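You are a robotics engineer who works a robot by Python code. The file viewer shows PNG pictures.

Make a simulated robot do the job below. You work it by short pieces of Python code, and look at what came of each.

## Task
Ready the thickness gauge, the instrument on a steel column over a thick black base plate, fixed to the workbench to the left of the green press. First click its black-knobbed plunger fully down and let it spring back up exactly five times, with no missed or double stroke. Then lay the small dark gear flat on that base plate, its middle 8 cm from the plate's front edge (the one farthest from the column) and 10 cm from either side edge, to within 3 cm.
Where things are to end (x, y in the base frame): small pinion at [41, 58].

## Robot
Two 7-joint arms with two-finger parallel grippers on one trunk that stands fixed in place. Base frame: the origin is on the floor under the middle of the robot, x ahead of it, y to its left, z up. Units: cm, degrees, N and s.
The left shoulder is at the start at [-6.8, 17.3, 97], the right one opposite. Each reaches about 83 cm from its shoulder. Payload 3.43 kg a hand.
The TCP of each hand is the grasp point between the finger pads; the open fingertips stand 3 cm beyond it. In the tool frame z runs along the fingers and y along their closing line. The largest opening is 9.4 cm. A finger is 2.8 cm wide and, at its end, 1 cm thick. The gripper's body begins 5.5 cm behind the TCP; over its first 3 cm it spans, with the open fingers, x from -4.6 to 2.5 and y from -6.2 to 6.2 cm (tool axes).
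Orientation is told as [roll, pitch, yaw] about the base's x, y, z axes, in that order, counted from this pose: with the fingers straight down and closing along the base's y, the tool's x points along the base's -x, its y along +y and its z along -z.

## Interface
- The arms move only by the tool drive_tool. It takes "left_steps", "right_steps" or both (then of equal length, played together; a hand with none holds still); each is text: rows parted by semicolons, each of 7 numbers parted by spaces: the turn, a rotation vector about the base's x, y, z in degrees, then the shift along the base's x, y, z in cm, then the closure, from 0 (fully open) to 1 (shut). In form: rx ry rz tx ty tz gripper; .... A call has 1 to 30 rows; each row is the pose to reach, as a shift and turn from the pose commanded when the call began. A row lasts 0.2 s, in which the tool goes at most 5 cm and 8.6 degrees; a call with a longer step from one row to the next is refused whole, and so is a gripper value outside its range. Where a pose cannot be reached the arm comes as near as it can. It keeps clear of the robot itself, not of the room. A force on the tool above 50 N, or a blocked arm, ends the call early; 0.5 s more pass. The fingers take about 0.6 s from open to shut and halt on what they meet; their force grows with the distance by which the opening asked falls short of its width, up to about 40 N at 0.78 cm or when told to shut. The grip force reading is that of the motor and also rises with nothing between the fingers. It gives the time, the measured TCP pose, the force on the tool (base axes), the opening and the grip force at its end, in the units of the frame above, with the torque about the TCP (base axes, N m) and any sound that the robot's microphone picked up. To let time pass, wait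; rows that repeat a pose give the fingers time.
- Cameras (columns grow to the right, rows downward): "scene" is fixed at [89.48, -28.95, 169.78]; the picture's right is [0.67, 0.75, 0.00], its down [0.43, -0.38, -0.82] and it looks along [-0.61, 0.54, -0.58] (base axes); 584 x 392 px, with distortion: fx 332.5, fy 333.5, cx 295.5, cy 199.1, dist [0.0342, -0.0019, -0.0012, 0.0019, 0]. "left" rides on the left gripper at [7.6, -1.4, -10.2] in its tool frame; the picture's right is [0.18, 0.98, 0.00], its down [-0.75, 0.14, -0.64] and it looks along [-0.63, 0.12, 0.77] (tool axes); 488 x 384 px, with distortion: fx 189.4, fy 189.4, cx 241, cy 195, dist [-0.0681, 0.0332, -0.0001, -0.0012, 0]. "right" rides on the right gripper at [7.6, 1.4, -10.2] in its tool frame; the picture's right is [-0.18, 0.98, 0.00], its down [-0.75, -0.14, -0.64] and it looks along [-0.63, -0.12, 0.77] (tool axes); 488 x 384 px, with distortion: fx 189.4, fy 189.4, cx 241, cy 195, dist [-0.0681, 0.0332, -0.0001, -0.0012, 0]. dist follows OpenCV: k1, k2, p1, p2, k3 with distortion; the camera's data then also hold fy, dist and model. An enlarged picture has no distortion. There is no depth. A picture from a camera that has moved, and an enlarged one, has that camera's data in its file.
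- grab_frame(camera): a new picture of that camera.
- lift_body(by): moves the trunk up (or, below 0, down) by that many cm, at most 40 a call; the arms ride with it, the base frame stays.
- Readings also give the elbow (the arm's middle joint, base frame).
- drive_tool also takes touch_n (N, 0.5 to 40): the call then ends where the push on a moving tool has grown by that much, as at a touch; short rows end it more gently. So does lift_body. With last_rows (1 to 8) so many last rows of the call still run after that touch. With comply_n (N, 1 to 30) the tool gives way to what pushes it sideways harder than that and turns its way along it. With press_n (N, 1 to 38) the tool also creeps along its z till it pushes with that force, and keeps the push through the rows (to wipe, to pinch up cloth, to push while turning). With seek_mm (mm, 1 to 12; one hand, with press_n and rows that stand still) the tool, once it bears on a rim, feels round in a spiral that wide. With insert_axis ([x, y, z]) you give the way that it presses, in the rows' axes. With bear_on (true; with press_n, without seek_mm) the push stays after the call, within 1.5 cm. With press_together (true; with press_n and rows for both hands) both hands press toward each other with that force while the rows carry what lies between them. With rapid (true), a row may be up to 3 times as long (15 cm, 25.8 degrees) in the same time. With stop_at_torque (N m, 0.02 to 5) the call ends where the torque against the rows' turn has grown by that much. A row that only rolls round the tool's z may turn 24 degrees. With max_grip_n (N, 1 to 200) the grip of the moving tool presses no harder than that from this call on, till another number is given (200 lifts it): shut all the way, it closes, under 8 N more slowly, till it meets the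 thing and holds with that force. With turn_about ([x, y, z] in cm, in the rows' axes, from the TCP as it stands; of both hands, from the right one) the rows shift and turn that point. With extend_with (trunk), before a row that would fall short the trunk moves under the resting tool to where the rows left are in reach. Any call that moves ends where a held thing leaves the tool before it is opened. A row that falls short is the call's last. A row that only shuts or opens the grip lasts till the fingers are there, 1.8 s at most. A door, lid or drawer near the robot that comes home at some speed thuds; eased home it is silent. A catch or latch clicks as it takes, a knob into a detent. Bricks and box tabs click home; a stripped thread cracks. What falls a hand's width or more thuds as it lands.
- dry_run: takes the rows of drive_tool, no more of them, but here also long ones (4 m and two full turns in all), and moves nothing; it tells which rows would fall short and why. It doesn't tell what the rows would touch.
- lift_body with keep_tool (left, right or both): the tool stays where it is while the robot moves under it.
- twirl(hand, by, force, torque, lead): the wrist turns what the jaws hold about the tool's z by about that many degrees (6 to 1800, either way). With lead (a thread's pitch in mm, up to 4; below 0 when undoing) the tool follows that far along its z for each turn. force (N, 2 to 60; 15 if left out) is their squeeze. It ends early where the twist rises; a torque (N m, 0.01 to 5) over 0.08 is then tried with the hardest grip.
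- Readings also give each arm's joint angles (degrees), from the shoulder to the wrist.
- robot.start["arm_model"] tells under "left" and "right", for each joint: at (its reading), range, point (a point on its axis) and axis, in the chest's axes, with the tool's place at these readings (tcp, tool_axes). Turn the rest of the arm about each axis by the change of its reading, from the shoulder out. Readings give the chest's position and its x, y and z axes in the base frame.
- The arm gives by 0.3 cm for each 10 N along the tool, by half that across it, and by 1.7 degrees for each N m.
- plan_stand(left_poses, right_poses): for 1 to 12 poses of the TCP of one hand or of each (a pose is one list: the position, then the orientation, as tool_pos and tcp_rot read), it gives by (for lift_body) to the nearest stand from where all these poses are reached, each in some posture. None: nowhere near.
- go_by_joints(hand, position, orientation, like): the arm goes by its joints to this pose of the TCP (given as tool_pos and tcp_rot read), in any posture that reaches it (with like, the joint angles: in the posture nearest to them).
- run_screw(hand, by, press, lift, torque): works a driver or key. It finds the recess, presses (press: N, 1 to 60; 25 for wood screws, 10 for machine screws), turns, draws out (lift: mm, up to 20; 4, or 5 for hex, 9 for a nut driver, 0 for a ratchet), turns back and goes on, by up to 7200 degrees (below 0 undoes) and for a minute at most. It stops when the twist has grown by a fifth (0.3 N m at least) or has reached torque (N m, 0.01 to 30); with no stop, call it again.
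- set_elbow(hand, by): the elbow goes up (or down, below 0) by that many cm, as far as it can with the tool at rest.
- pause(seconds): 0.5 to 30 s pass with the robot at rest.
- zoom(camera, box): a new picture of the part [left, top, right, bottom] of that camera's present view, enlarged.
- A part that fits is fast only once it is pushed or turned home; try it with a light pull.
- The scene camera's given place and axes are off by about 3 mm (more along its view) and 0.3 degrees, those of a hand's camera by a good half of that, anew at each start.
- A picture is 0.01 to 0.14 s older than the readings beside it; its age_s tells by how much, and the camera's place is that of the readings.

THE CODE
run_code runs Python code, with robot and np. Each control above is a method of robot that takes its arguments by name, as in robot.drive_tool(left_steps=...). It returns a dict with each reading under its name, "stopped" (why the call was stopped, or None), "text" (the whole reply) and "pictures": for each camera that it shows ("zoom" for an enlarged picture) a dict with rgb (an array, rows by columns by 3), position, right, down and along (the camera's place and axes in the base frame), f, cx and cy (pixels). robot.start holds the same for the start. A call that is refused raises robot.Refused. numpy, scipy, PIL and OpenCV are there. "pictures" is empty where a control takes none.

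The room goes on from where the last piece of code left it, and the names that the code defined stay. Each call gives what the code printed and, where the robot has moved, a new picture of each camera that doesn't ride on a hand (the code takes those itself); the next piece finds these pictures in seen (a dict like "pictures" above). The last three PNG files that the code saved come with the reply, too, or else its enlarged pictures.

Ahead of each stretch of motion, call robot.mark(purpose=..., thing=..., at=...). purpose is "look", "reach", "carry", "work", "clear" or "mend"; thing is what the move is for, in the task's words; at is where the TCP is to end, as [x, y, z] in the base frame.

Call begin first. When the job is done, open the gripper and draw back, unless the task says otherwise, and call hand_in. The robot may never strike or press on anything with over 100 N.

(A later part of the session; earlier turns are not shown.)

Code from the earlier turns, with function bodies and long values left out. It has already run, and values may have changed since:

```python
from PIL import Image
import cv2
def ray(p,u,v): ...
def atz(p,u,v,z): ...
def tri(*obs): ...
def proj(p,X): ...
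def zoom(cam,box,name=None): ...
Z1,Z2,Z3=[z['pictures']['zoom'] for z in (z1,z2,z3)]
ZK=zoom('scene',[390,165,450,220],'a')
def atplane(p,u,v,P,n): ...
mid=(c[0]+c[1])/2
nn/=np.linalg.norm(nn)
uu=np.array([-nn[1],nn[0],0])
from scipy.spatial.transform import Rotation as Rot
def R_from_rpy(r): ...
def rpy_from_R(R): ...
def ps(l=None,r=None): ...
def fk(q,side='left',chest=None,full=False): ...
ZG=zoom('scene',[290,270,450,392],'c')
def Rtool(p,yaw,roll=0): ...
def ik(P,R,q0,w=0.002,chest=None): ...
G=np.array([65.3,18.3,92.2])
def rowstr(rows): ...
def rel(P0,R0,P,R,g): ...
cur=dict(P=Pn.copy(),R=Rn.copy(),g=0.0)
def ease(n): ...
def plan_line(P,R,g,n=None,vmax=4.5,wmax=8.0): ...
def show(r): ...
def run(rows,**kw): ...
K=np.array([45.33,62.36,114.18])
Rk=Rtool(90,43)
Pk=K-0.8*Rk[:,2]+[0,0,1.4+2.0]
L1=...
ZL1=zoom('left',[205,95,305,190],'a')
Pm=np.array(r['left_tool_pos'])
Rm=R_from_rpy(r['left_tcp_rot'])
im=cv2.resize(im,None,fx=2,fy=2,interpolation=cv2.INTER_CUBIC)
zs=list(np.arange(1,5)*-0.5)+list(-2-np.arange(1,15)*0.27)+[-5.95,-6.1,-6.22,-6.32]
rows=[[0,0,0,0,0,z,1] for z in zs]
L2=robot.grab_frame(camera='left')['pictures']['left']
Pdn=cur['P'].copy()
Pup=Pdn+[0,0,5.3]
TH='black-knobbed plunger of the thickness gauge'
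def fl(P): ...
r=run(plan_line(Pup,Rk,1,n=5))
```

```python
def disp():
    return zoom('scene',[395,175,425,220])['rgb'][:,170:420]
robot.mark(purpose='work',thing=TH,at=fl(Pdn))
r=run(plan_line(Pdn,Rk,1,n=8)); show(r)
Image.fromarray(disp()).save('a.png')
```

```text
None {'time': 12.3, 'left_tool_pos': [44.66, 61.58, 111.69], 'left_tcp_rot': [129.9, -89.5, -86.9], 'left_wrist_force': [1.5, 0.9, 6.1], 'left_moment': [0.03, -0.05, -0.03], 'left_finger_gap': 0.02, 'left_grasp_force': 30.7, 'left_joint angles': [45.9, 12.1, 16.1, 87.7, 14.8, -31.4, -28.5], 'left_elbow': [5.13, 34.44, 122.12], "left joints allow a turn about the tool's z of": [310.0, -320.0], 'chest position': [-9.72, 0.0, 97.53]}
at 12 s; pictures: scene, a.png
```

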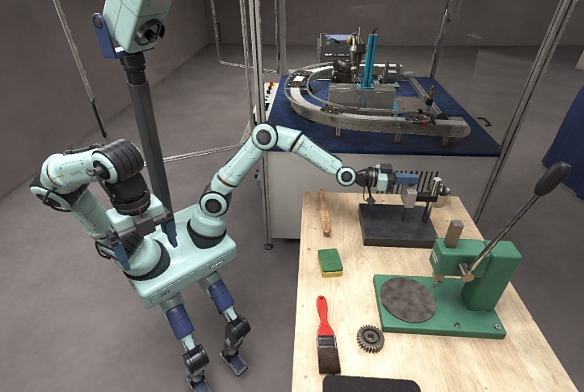

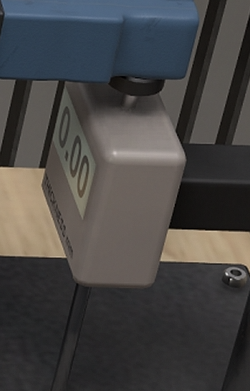

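```python
def cycle():
    robot.mark(purpose='work',thing=TH,at=fl(Pup))
    r=run(plan_line(Pup,Rk,1,n=5)); print(r['stopped'],r['left_tool_pos'],r['left_wrist_force']); a=disp()
    assert r['stopped'] is None and r['left_tool_pos'][2]>116.1
    robot.mark(purpose='work',thing=TH,at=fl(Pdn))
    r=run(plan_line(Pdn,Rk,1,n=8)); print(r['stopped'],r['left_tool_pos'],r['left_wrist_force']); b=disp()
    Image.fromarray(np.hstack([a,b])).save('a.png')
    return r
r=cycle()
```

```text
None [44.69, 61.77, 116.52] [0.1, -0.7, -0.2]
None [44.57, 61.7, 111.63] [-0.3, -0.8, 7.1]
at 15 s; pictures: scene, a.png
```

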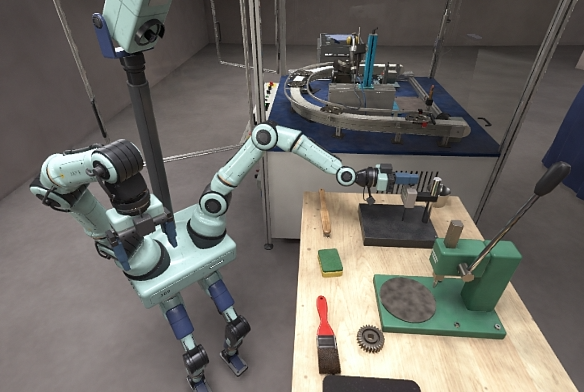

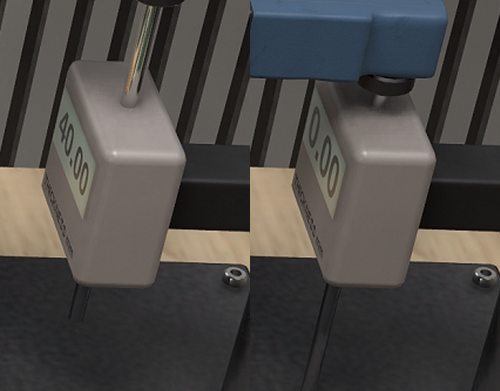

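```python
r=cycle()
```

```text
None [44.67, 61.83, 116.67] [-0.5, 0.0, -0.3]
None [44.74, 61.56, 111.71] [-0.2, 2.5, 5.2]
at 19 s; pictures: scene, a.png
```

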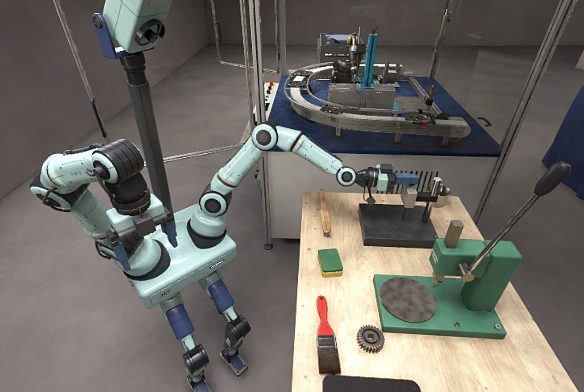

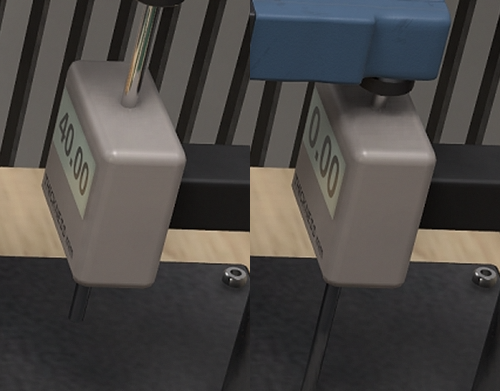

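```python
r=cycle()
```

```text
None [44.79, 61.71, 116.68] [0.5, 0.3, -0.5]
None [44.82, 61.78, 111.67] [3.1, 1.2, 8.2]
at 22 s; pictures: scene, a.png
```

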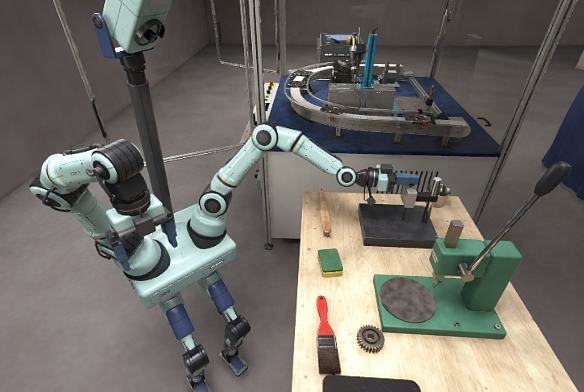

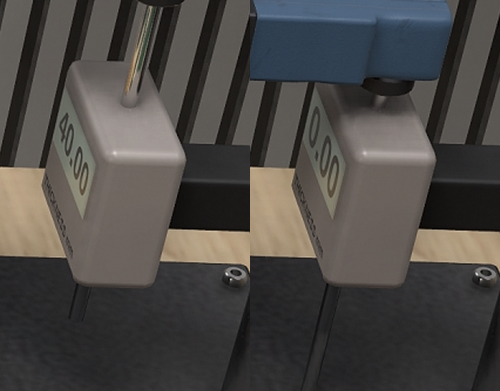

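```python
from math import comb
def sstep(x,a,b):
    t=np.clip((x-a)/(b-a),0,1); return t*t*(3-2*t)
def plan_bez(ctrl,R,g,n,rot=(0,1),grip=(0,1)):
    C=np.array([cur['P']]+list(ctrl),float); m=len(C)-1
    t=np.linspace(0,1,400); B=sum(comb(m,i)*(t**i*(1-t)**(m-i))[:,None]*C[i] for i in range(m+1))
    s=np.r_[0,np.cumsum(np.linalg.norm(np.diff(B,axis=0),axis=1))]; s/=s[-1]
    rv=Rot.from_matrix(R@cur['R'].T).as_rotvec(degrees=True); rows=[]
    for e in ease(n):
        P=np.array([np.interp(e,s,B[:,k]) for k in range(3)])
        rows.append([*(rv*sstep(e,*rot)),*(P-cur['P']),cur['g']+(g-cur['g'])*sstep(e,*grip)])
    return rows
robot.mark(purpose='clear',thing=TH,at=fl(Pk))
r=run(plan_line(Pk,Rk,1,n=5)); print(r['stopped'],r['left_tool_pos'],r['left_wrist_force'])
Rg=Rtool(47,33); fwd=np.array([np.cos(np.radians(33)),np.sin(np.radians(33)),0]); lft=np.array([-fwd[1],fwd[0],0])
Tg=G-1.8*Rg[:,2]; Ppre=Tg-3.5*fwd+[0,0,4.5]
rows=plan_bez([[39,52,119],[47,24,113],Ppre],Rg,0.0,22,rot=(0.1,0.95),grip=(0.25,0.8))
d=robot.dry_run(left_steps=rowstr(rows))['text']; print(d, Ppre)
if r['stopped'] is None and r['left_tool_pos'][2]>117 and 'every row' in d:
    robot.mark(purpose='reach',thing='small dark gear',at=fl(Ppre))
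    r=run(rows); show(r)
    L3=robot.grab_frame(camera='left')['pictures']['left']
    Image.fromarray(L3['rgb']).resize((976,768),Image.LANCZOS).save('a.png')
    ZG1=zoom('scene',[290,270,450,392],'b')
    Image.fromarray(disp()).save('c.png')
```

```text
None [44.86, 61.81, 117.73] [-0.2, 0.1, 0.2]
every row is in reach [61.26059633 15.67678058 97.92759705]
None {'time': 28.2, 'left_tool_pos': [61.43, 15.56, 97.94], 'left_tcp_rot': [0.2, -47.2, 32.7], 'left_wrist_force': [0.2, -0.1, 0.3], 'left_moment': [0.0, -0.02, 0.03], 'left_finger_gap': 9.33, 'left_grasp_force': 0.0, 'left_joint angles': [-2.7, 48.6, 35.7, 54.6, 86.5, -68.9, -105.0], 'left_elbow': [21.72, 21.01, 111.47], "left joints allow a turn about the tool's z of": [60.0, -280.0], 'chest position': [-9.71, 0.05, 97.44]}
at 28 s; pictures: scene, a.png, b.png, c.png
```

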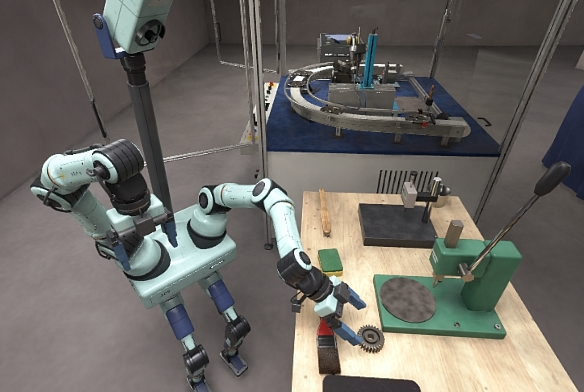

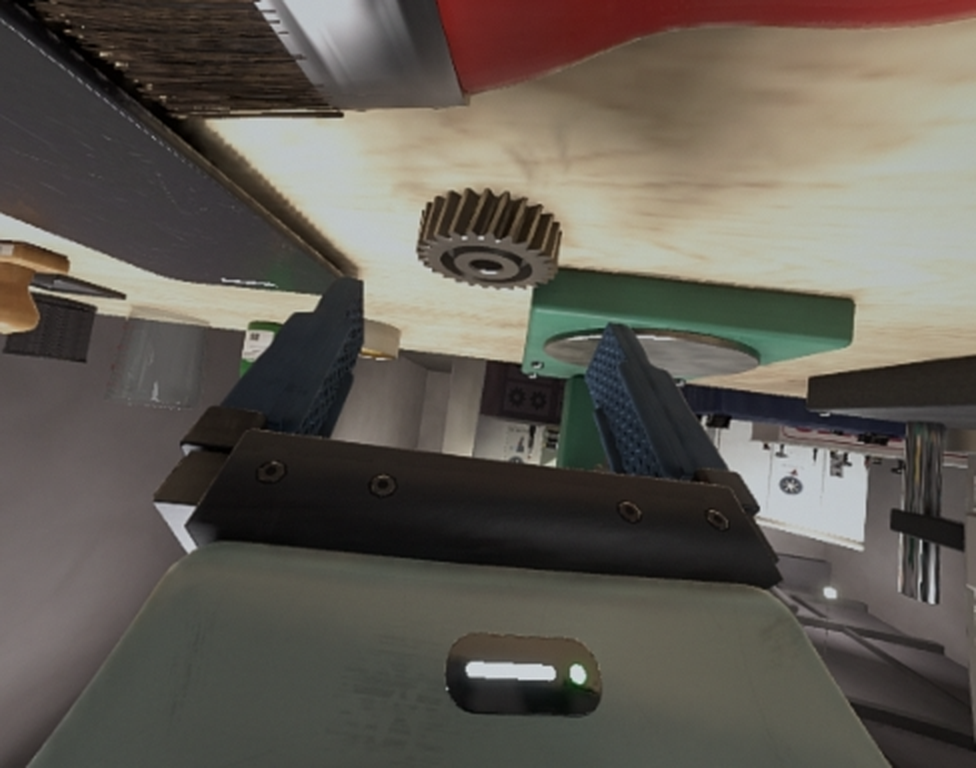

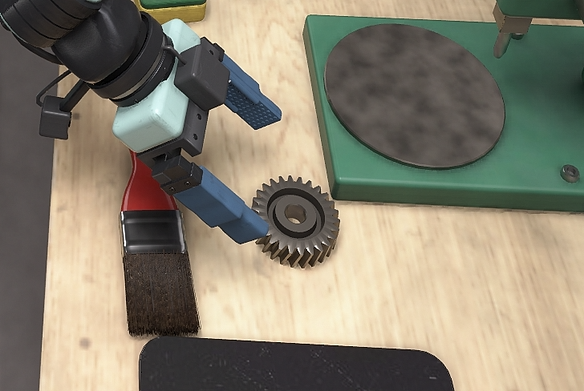

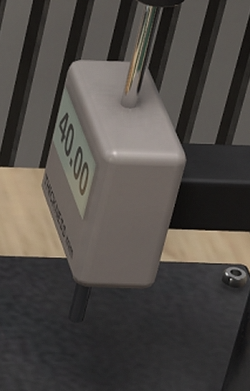

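```python
ZL3=zoom('left',[195,80,305,165],'a')
print('gear',tri((L3,487/2,265/2),(Z2,269,203)))
print('press far corner bottom', tri((L3,853/2,298/2),(ZG,303,33)))
print('ferrule',tri((L3,467/2,97/2),(ZG,180,210)))
print('press front edge',[atz(L3,u/2,v/2,90.1).round(2) for u,v in [(563,268),(700,281),(853,298)]])
im=cv2.resize(ZL3['rgb'],None,fx=2,fy=2,interpolation=cv2.INTER_CUBIC)
Gc=tri((L3,487/2,265/2),(Z2,269,203))[0]
for a in np.linspace(0,2*np.pi,36,endpoint=False):
    for z,col in((Gc[2],(255,0,0)),(90.1,(0,0,255))):
        u=proj(ZL3,[Gc[0]+3.5*np.cos(a),Gc[1]+3.5*np.sin(a),z])*2+.5; cv2.circle(im,(int(u[0]),int(u[1])),3,col,-1)
u=proj(ZL3,Gc)*2+.5; cv2.circle(im,(int(u[0]),int(u[1])),3,(255,255,0),-1)
Image.fromarray(im).save('a.png')
```

```text
gear (array([65.32, 18.34, 92.15]), [0.03, 0.03])
press far corner bottom (array([53.79, 34.9 , 90.44]), [0.22, 0.22])
ferrule (array([58.84, 12.01, 91.59]), [0.07, 0.07])
press front edge [array([65.63, 24.19, 90.1 ]), array([59.92, 29.5 , 90.1 ]), array([54.03, 35.53, 90.1 ])]
at 28 s; pictures: a.png
```

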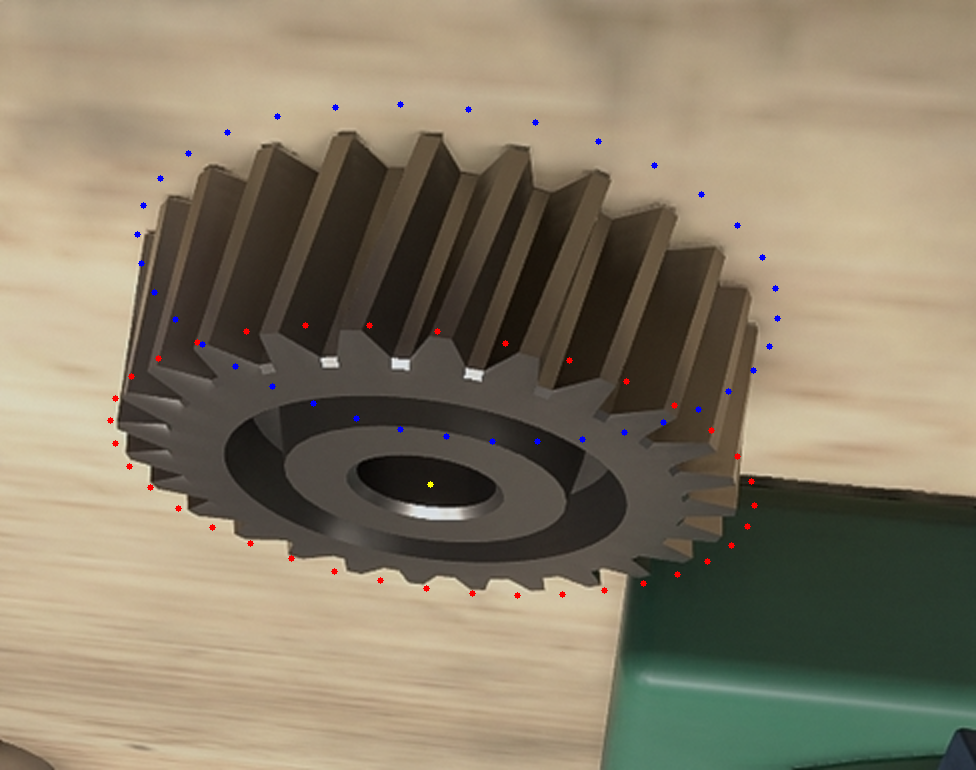

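```python
Tg=np.array([65.3,18.35,93.55])-1.25*fwd
rows=plan_bez([Tg-1.0*fwd+[0,0,2.5],Tg],Rg,0.08,12)
robot.mark(purpose='reach',thing='small dark gear',at=fl(Tg))
r=run(rows,touch_n=6); show(r); print(Tg)
L4=robot.grab_frame(camera='left')['pictures']['left']
Image.fromarray(L4['rgb'][::-1,::-1]).resize((976,768),Image.LANCZOS).save('a.png')
ZG2=zoom('scene',[325,295,415,375],'b')
```

```text
None {'time': 31.4, 'left_tool_pos': [64.22, 17.67, 93.51], 'left_tcp_rot': [0.2, -47.1, 32.8], 'left_wrist_force': [0.5, 0.5, -0.2], 'left_moment': [0.03, -0.05, -0.01], 'left_finger_gap': 8.71, 'left_grasp_force': 0.0, 'left_joint angles': [-1.7, 55.9, 34.6, 45.3, 85.5, -64.2, -108.8], 'left_elbow': [23.79, 19.95, 107.74], "left joints allow a turn about the tool's z of": [60.0, -280.0], 'chest position': [-9.72, 0.05, 97.44]}
[64.25166179 17.66920121 93.55      ]
at 31 s; pictures: scene, a.png, b.png
```

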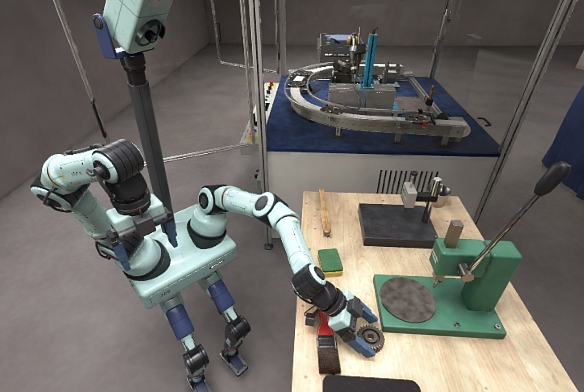

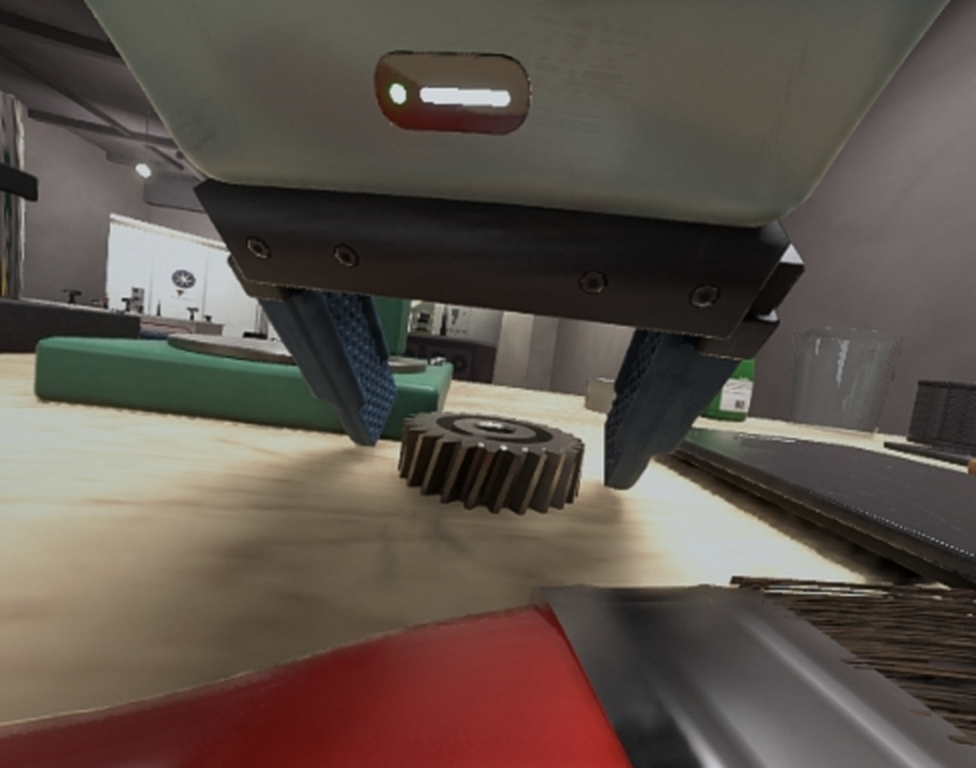

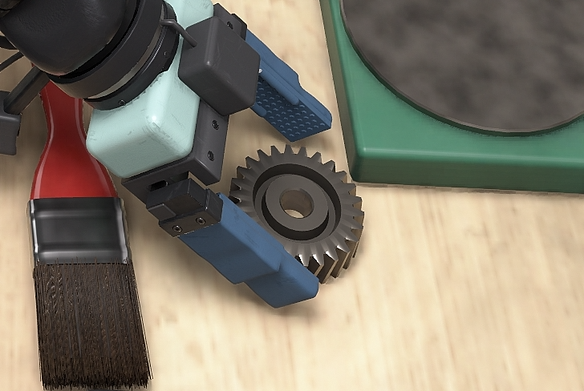

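```python
r=run([[0,0,0,0,0,0,0.22],[0,0,0,0,0,0,1.0]]); show(r)
L5=robot.grab_frame(camera='left')['pictures']['left']
Image.fromarray(L5['rgb'][::-1,::-1]).resize((976,768),Image.LANCZOS).save('a.png')
ZG3=zoom('scene',[325,295,415,375],'b')
rg=r
```

```text
None {'time': 32.8, 'left_tool_pos': [64.23, 17.65, 93.5], 'left_tcp_rot': [-0.1, -47.2, 32.9], 'left_wrist_force': [0.0, -0.2, 0.3], 'left_mean force': [-0.11, 0.07, -0.05], 'left_moment': [0.06, 0.01, -0.02], 'left_finger_gap': 6.93, 'left_grasp_force': 40.2, 'left_joint angles': [-1.6, 55.8, 34.6, 45.4, 85.5, -64.0, -108.7], 'left_elbow': [23.79, 19.95, 107.74], "left joints allow a turn about the tool's z of": [60.0, -280.0], 'chest position': [-9.72, 0.05, 97.44]}
at 33 s; pictures: scene, a.png, b.png
```

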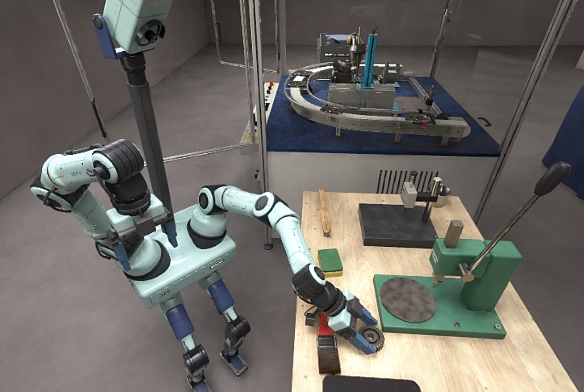

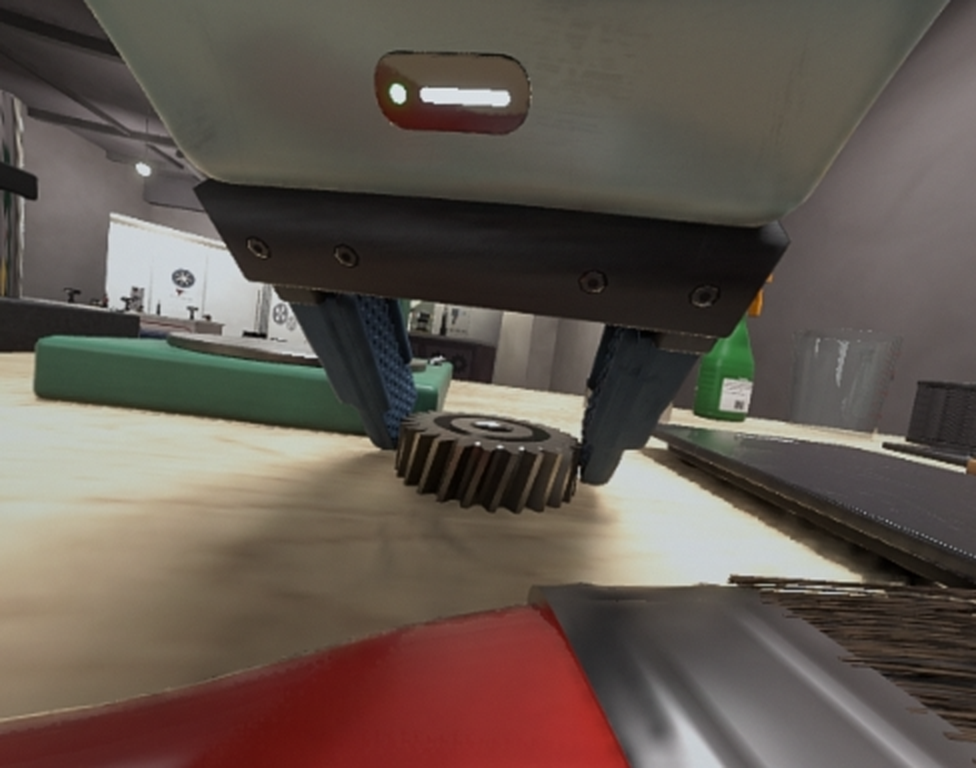

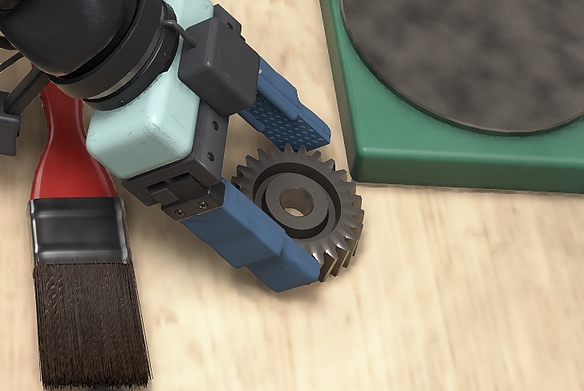

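```python
Pl=Tg+[0,0,6.0]-1.5*fwd
robot.mark(purpose='carry',thing='small dark gear',at=fl(Pl))
r=run(plan_bez([Tg+[0,0,3],Pl],Rg,1.0,6)); show(r)
L6=robot.grab_frame(camera='left')['pictures']['left']
Image.fromarray(L6['rgb'][::-1,::-1]).resize((976,768),Image.LANCZOS).save('a.png')
```

```text
None {'time': 34.3, 'left_tool_pos': [63.06, 16.81, 99.56], 'left_tcp_rot': [0.0, -46.9, 32.9], 'left_wrist_force': [0.9, 0.9, -4.4], 'left_moment': [-0.04, 0.03, 0.01], 'left_finger_gap': 6.93, 'left_grasp_force': 39.8, 'left_joint angles': [-4.5, 51.7, 36.3, 43.7, 88.0, -69.2, -113.2], 'left_elbow': [22.59, 19.52, 110.28], "left joints allow a turn about the tool's z of": [50.0, -280.0], 'chest position': [-9.7, 0.06, 97.44]}
at 34 s; pictures: scene, a.png
```

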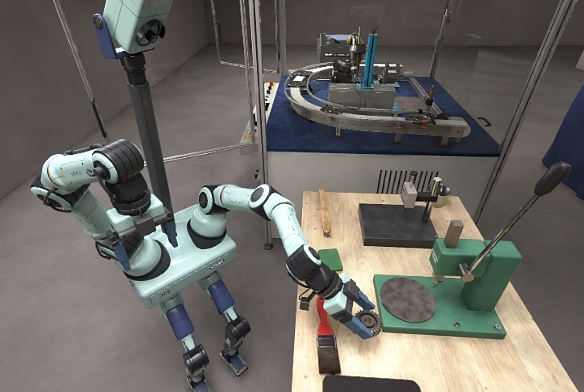

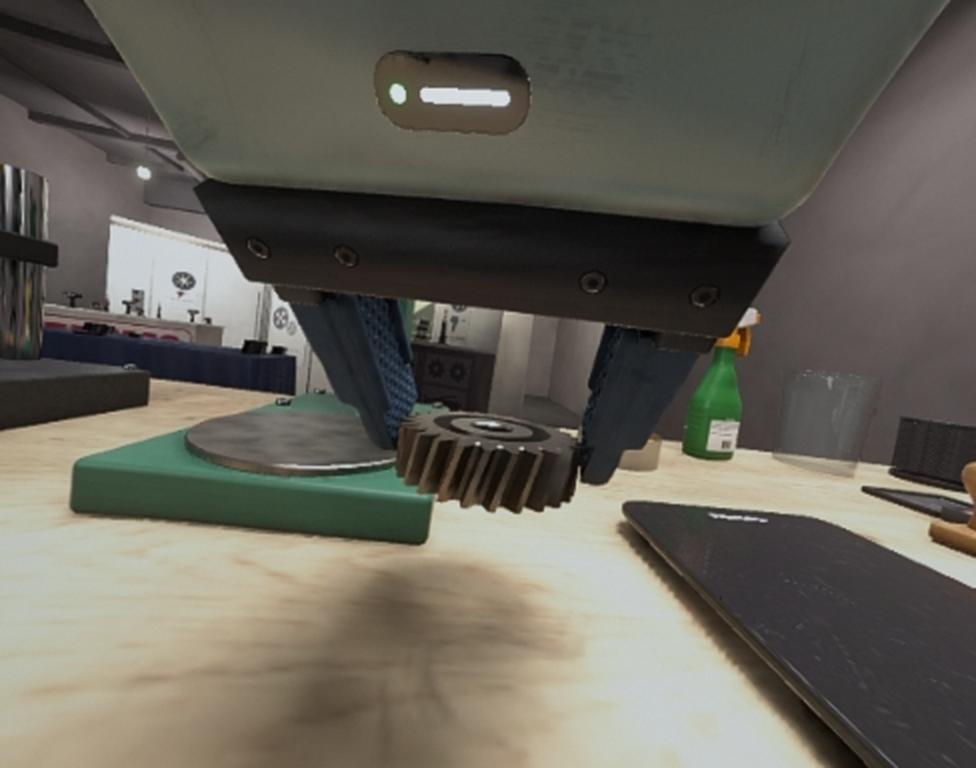

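```python
Rp=Rtool(47,44); f2=np.array([np.cos(np.radians(44)),np.sin(np.radians(44)),0])
Tp=np.array([40.8,57.9,97.45])-1.3*f2
Pab=Tp+[0,0,1.3]
rows=plan_bez([[52,28,103],Tp+[1,-6,5.5],Pab],Rp,1.0,18,rot=(0.1,0.9))
for w in rows:
    P=cur['P']+w[3:6]; print(np.round([(P-mid)@uu,(P-mid)@nn,P[2]],1),end=' ')
d=robot.dry_run(left_steps=rowstr(rows))['text']; print(d)
umax=max((cur['P']+w[3:6]-mid)@uu for w in rows)
if 'every row' in d and umax<7.2:
    robot.mark(purpose='carry',thing='small dark gear',at=fl(Tp))
    r=run(rows); show(r)
    L7=robot.grab_frame(camera='left')['pictures']['left']
    Image.fromarray(L7['rgb'][::-1,::-1]).resize((976,768),Image.LANCZOS).save('a.png')
    Z7=zoom('scene',[345,170,455,255],'b')
```

```text
[-4.9 44.5 99.6] [-4.8 43.4 99.8] [ -4.8  41.7 100.2] [ -4.6  39.4 100.6] [ -4.3  36.5 101. ] [ -3.8  33.2 101.3] [ -3.1  29.5 101.7] [ -2.2  25.7 101.9] [ -1.2  21.7 102. ] [-1.00e-01  1.77e+01  1.02e+02] [  1.   13.9 101.9] [  2.2  10.4 101.6] [  3.4   7.2 101.2] [  4.5   4.6 100.7] [  5.4   2.5 100.1] [ 6.2  1.  99.4] [ 6.6  0.2 98.9] [ 6.8 -0.  98.8] every row is in reach
None {'time': 38.5, 'left_tool_pos': [39.96, 57.06, 98.99], 'left_tcp_rot': [0.0, -47.0, 43.9], 'left_wrist_force': [0.4, -0.2, -3.1], 'left_moment': [-0.06, 0.05, 0.0], 'left_finger_gap': 6.93, 'left_grasp_force': 40.1, 'left_joint angles': [54.7, 9.7, 27.0, 89.8, 123.7, -23.3, -131.6], 'left_elbow': [3.87, 33.83, 122.94], "left joints allow a turn about the tool's z of": [40.0, -330.0], 'chest position': [-9.7, 0.08, 97.44]}
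at 38 s; pictures: scene, a.png, b.png
```

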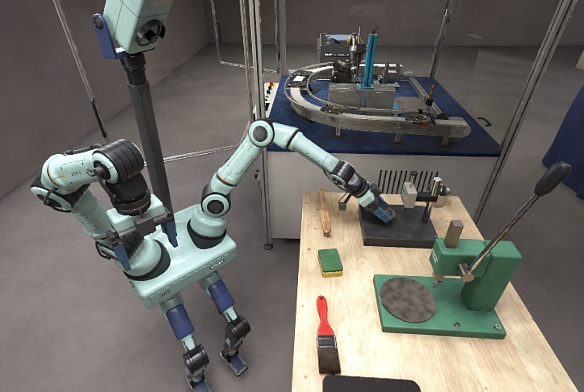

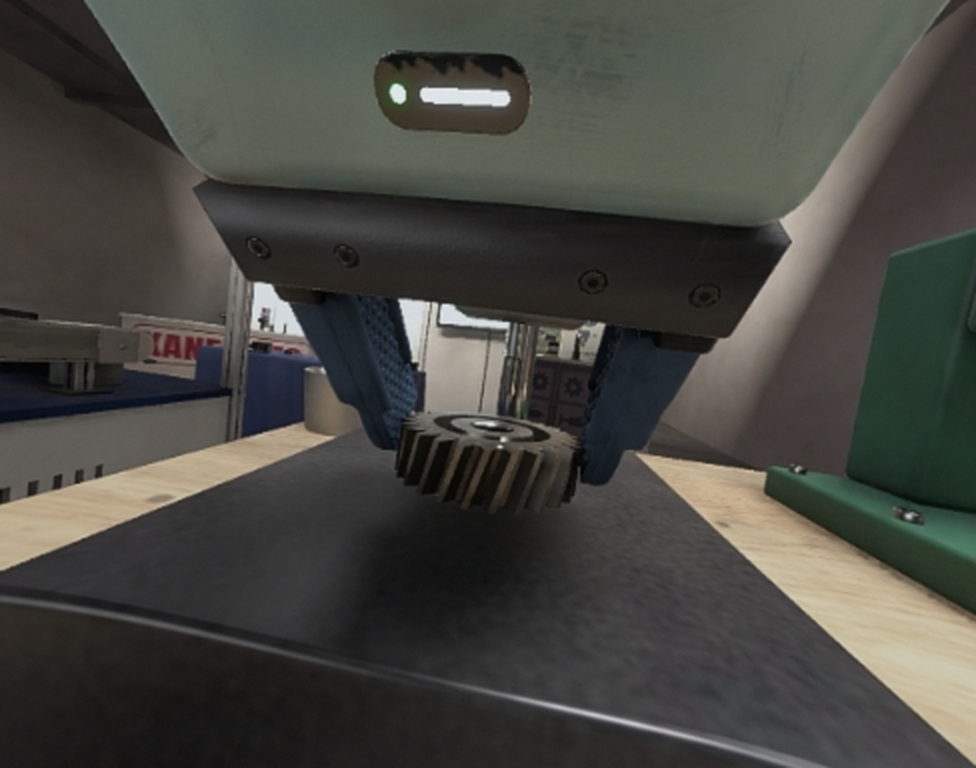

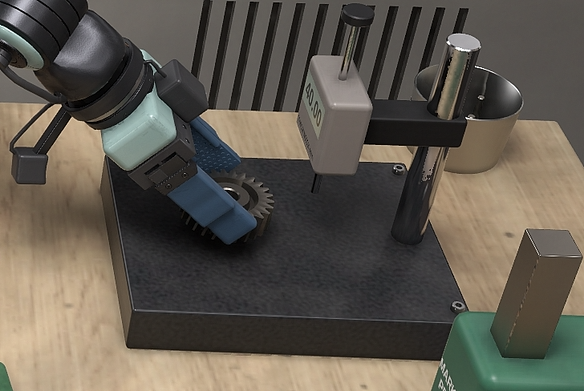

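```python
zs=[-0.35,-0.7,-0.95,-1.15,-1.3,-1.45,-1.6,-1.75,-1.9,-2.05]
r=run([[0,0,0,0,0,z,1] for z in zs],touch_n=5); print(r['text'])
L8=robot.grab_frame(camera='left')['pictures']['left']
Image.fromarray(L8['rgb'][::-1,::-1]).resize((976,768),Image.LANCZOS).save('a.png')
```

```text
time: 40.5
left_tool_pos: [39.91, 56.83, 97.57]
left_tcp_rot: [-0.1, -47.2, 43.9]
left_wrist_force: [-0.4, -1.0, -2.0]
left_moment: [-0.01, -0.02, -0.01]
left_finger_gap: 6.93
left_grasp_force: 39.9
left_joint angles: [57.2, 11.0, 30.1, 91.2, 117.2, -22.6, -125.6]
left_elbow: [3.75, 34.19, 122.34]
right_tool_pos: [28.68, -17.36, 119.96]
right_tcp_rot: [0.1, 0.0, 0.0]
right_wrist_force: [0.3, 0.0, -0.3]
right_moment: [0.0, 0.0, 0.01]
right_finger_gap: 9.4
right_grasp_force: 0.1
right_joint angles: [-24.2, 4.2, 7.6, 65.0, -24.3, 111.4, 21.3]
right_elbow: [3.48, -25.32, 126.59]
left joints allow a turn about the tool's z of: [50.0, -330.0]
trunk travel left (down, up): [-24.9, 8.7]
chest position: [-9.71, 0.06, 97.47]
chest axes: [[0.9864, 0.0, -0.1641], [0.0, 1.0, -0.0001], [0.1641, 0.0001, 0.9864]]
stopped in row 8 (left hand): the force on the tool changed by as much as was asked; the commanded pose now lies on the row's line, as far along as the tool got
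at 41 s; pictures: scene, a.png
```

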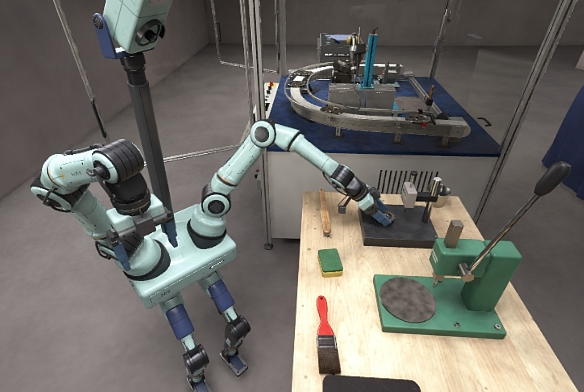

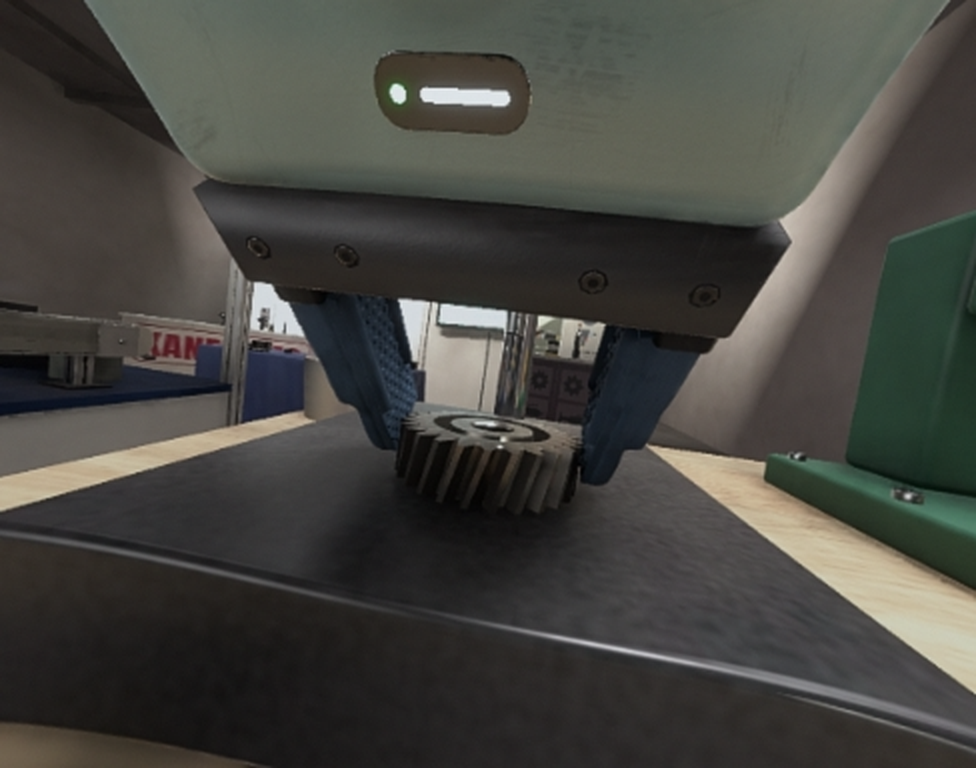

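```python
Pend=cur['P']-13*f2+[0,0,14]
D=Pend-cur['P']
rows=[[0,0,0,0,0,0,0.18],[0,0,0,0,0,0,0.0]]+[[0,0,0,*(D*s),0.0] for s in ease(10)]
d=robot.dry_run(left_steps=rowstr(rows))['text']; print(d)
if 'every row' in d:
    robot.mark(purpose='clear',thing='small dark gear',at=fl(Pend))
    r=run(rows); print(r['text'])
    L9=robot.grab_frame(camera='left')['pictures']['left']
    Image.fromarray(L9['rgb']).resize((976,768),Image.LANCZOS).save('a.png')
    Z9=zoom('scene',[350,160,470,260],'b')
    Z10=zoom('scene',[280,140,584,392],'c')
```

```text
every row is in reach
time: 43.6
left_tool_pos: [30.73, 47.9, 111.23]
left_tcp_rot: [0.0, -47.1, 43.8]
left_wrist_force: [-0.9, 0.1, -0.6]
left_moment: [-0.01, 0.0, 0.04]
left_finger_gap: 9.39
left_grasp_force: 0.1
left_joint angles: [34.9, -18.1, 10.5, 104.0, 144.1, -33.9, -146.0]
left_elbow: [-6.71, 24.31, 128.57]
right_tool_pos: [28.67, -17.38, 119.96]
right_tcp_rot: [0.1, 0.0, 0.0]
right_wrist_force: [0.0, 0.2, -0.2]
right_moment: [0.03, -0.02, 0.02]
right_finger_gap: 9.4
right_grasp_force: 0.0
right_joint angles: [-24.2, 4.2, 7.7, 64.9, -24.3, 111.4, 21.3]
right_elbow: [3.28, -25.71, 126.45]
left joints allow a turn about the tool's z of: [30.0, -330.0]
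trunk travel left (down, up): [-24.9, 8.7]
chest position: [-9.72, 0.05, 97.44]
chest axes: [[0.9864, 0.0, -0.1642], [0.0, 1.0, 0.0], [0.1642, 0.0, 0.9864]]
at 44 s; pictures: scene, a.png, b.png, c.png
```

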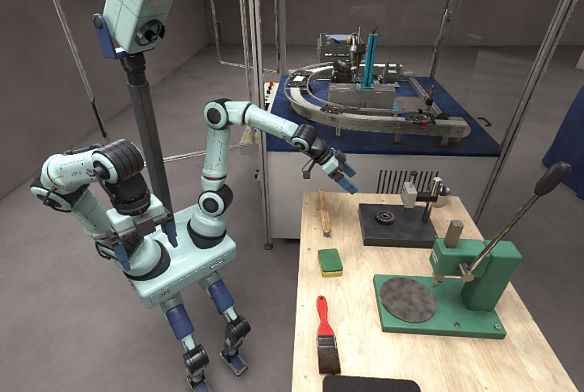

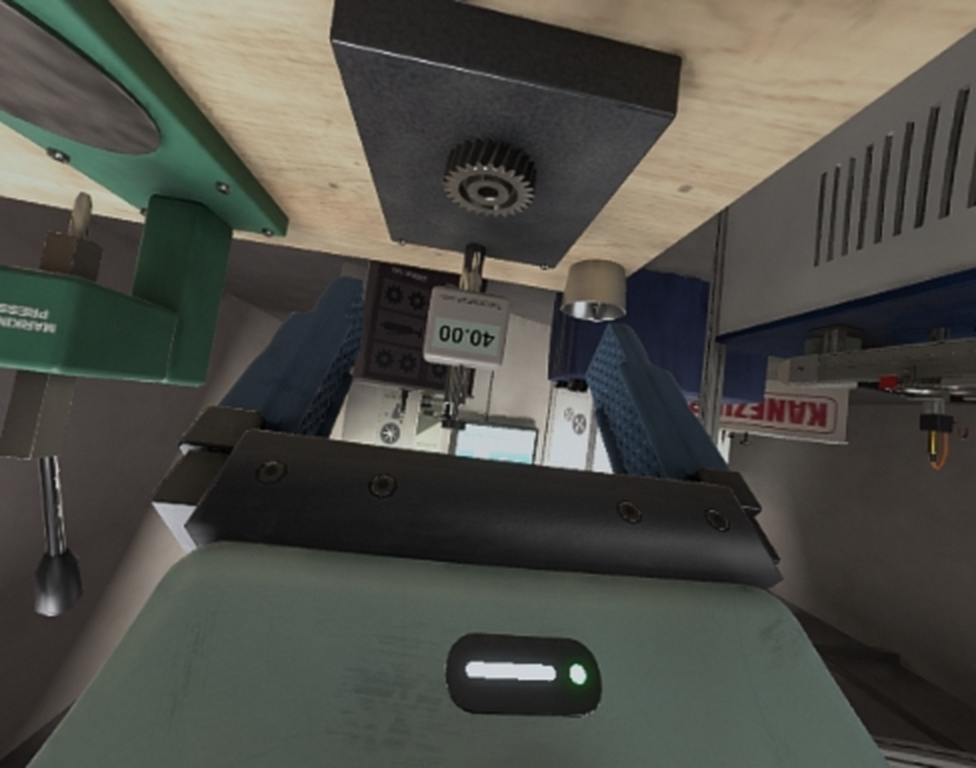

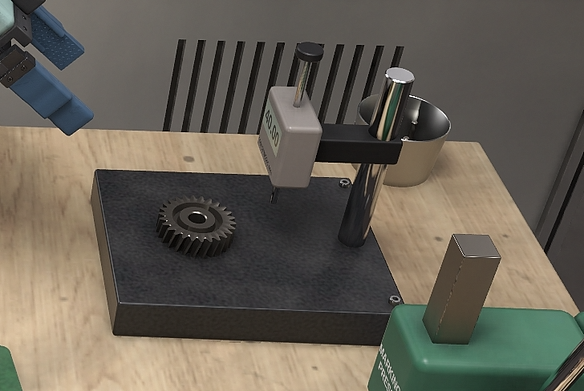

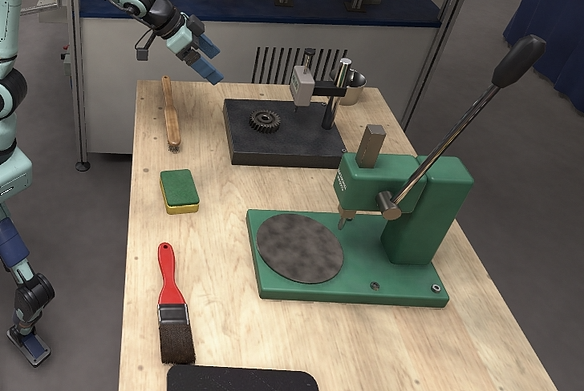

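```python
g,e=tri((L9,488/2,191/2),(Z9,198,216)); print(g,e)
a=tri((L9,676/2,113/2),(Z9,97,170))[0]; b=tri((L9,331/2,40/2),(Z9,118,302))[0]
n=(b-a);n[2]=0;w=np.linalg.norm(n);n/=w;u=np.array([-n[1],n[0],0])
print('front',(g-a)@u,'sides',(g-a)@n,w-(g-a)@n)
```

```text
[40.72 57.77 96.21] [0.04, 0.04]
front 7.919614473001664 sides 9.716944303587548 9.671928794145598
at 44 s; pictures: none, as the robot has not moved
```

Request:
hand_in()

```text
Handed in.
```

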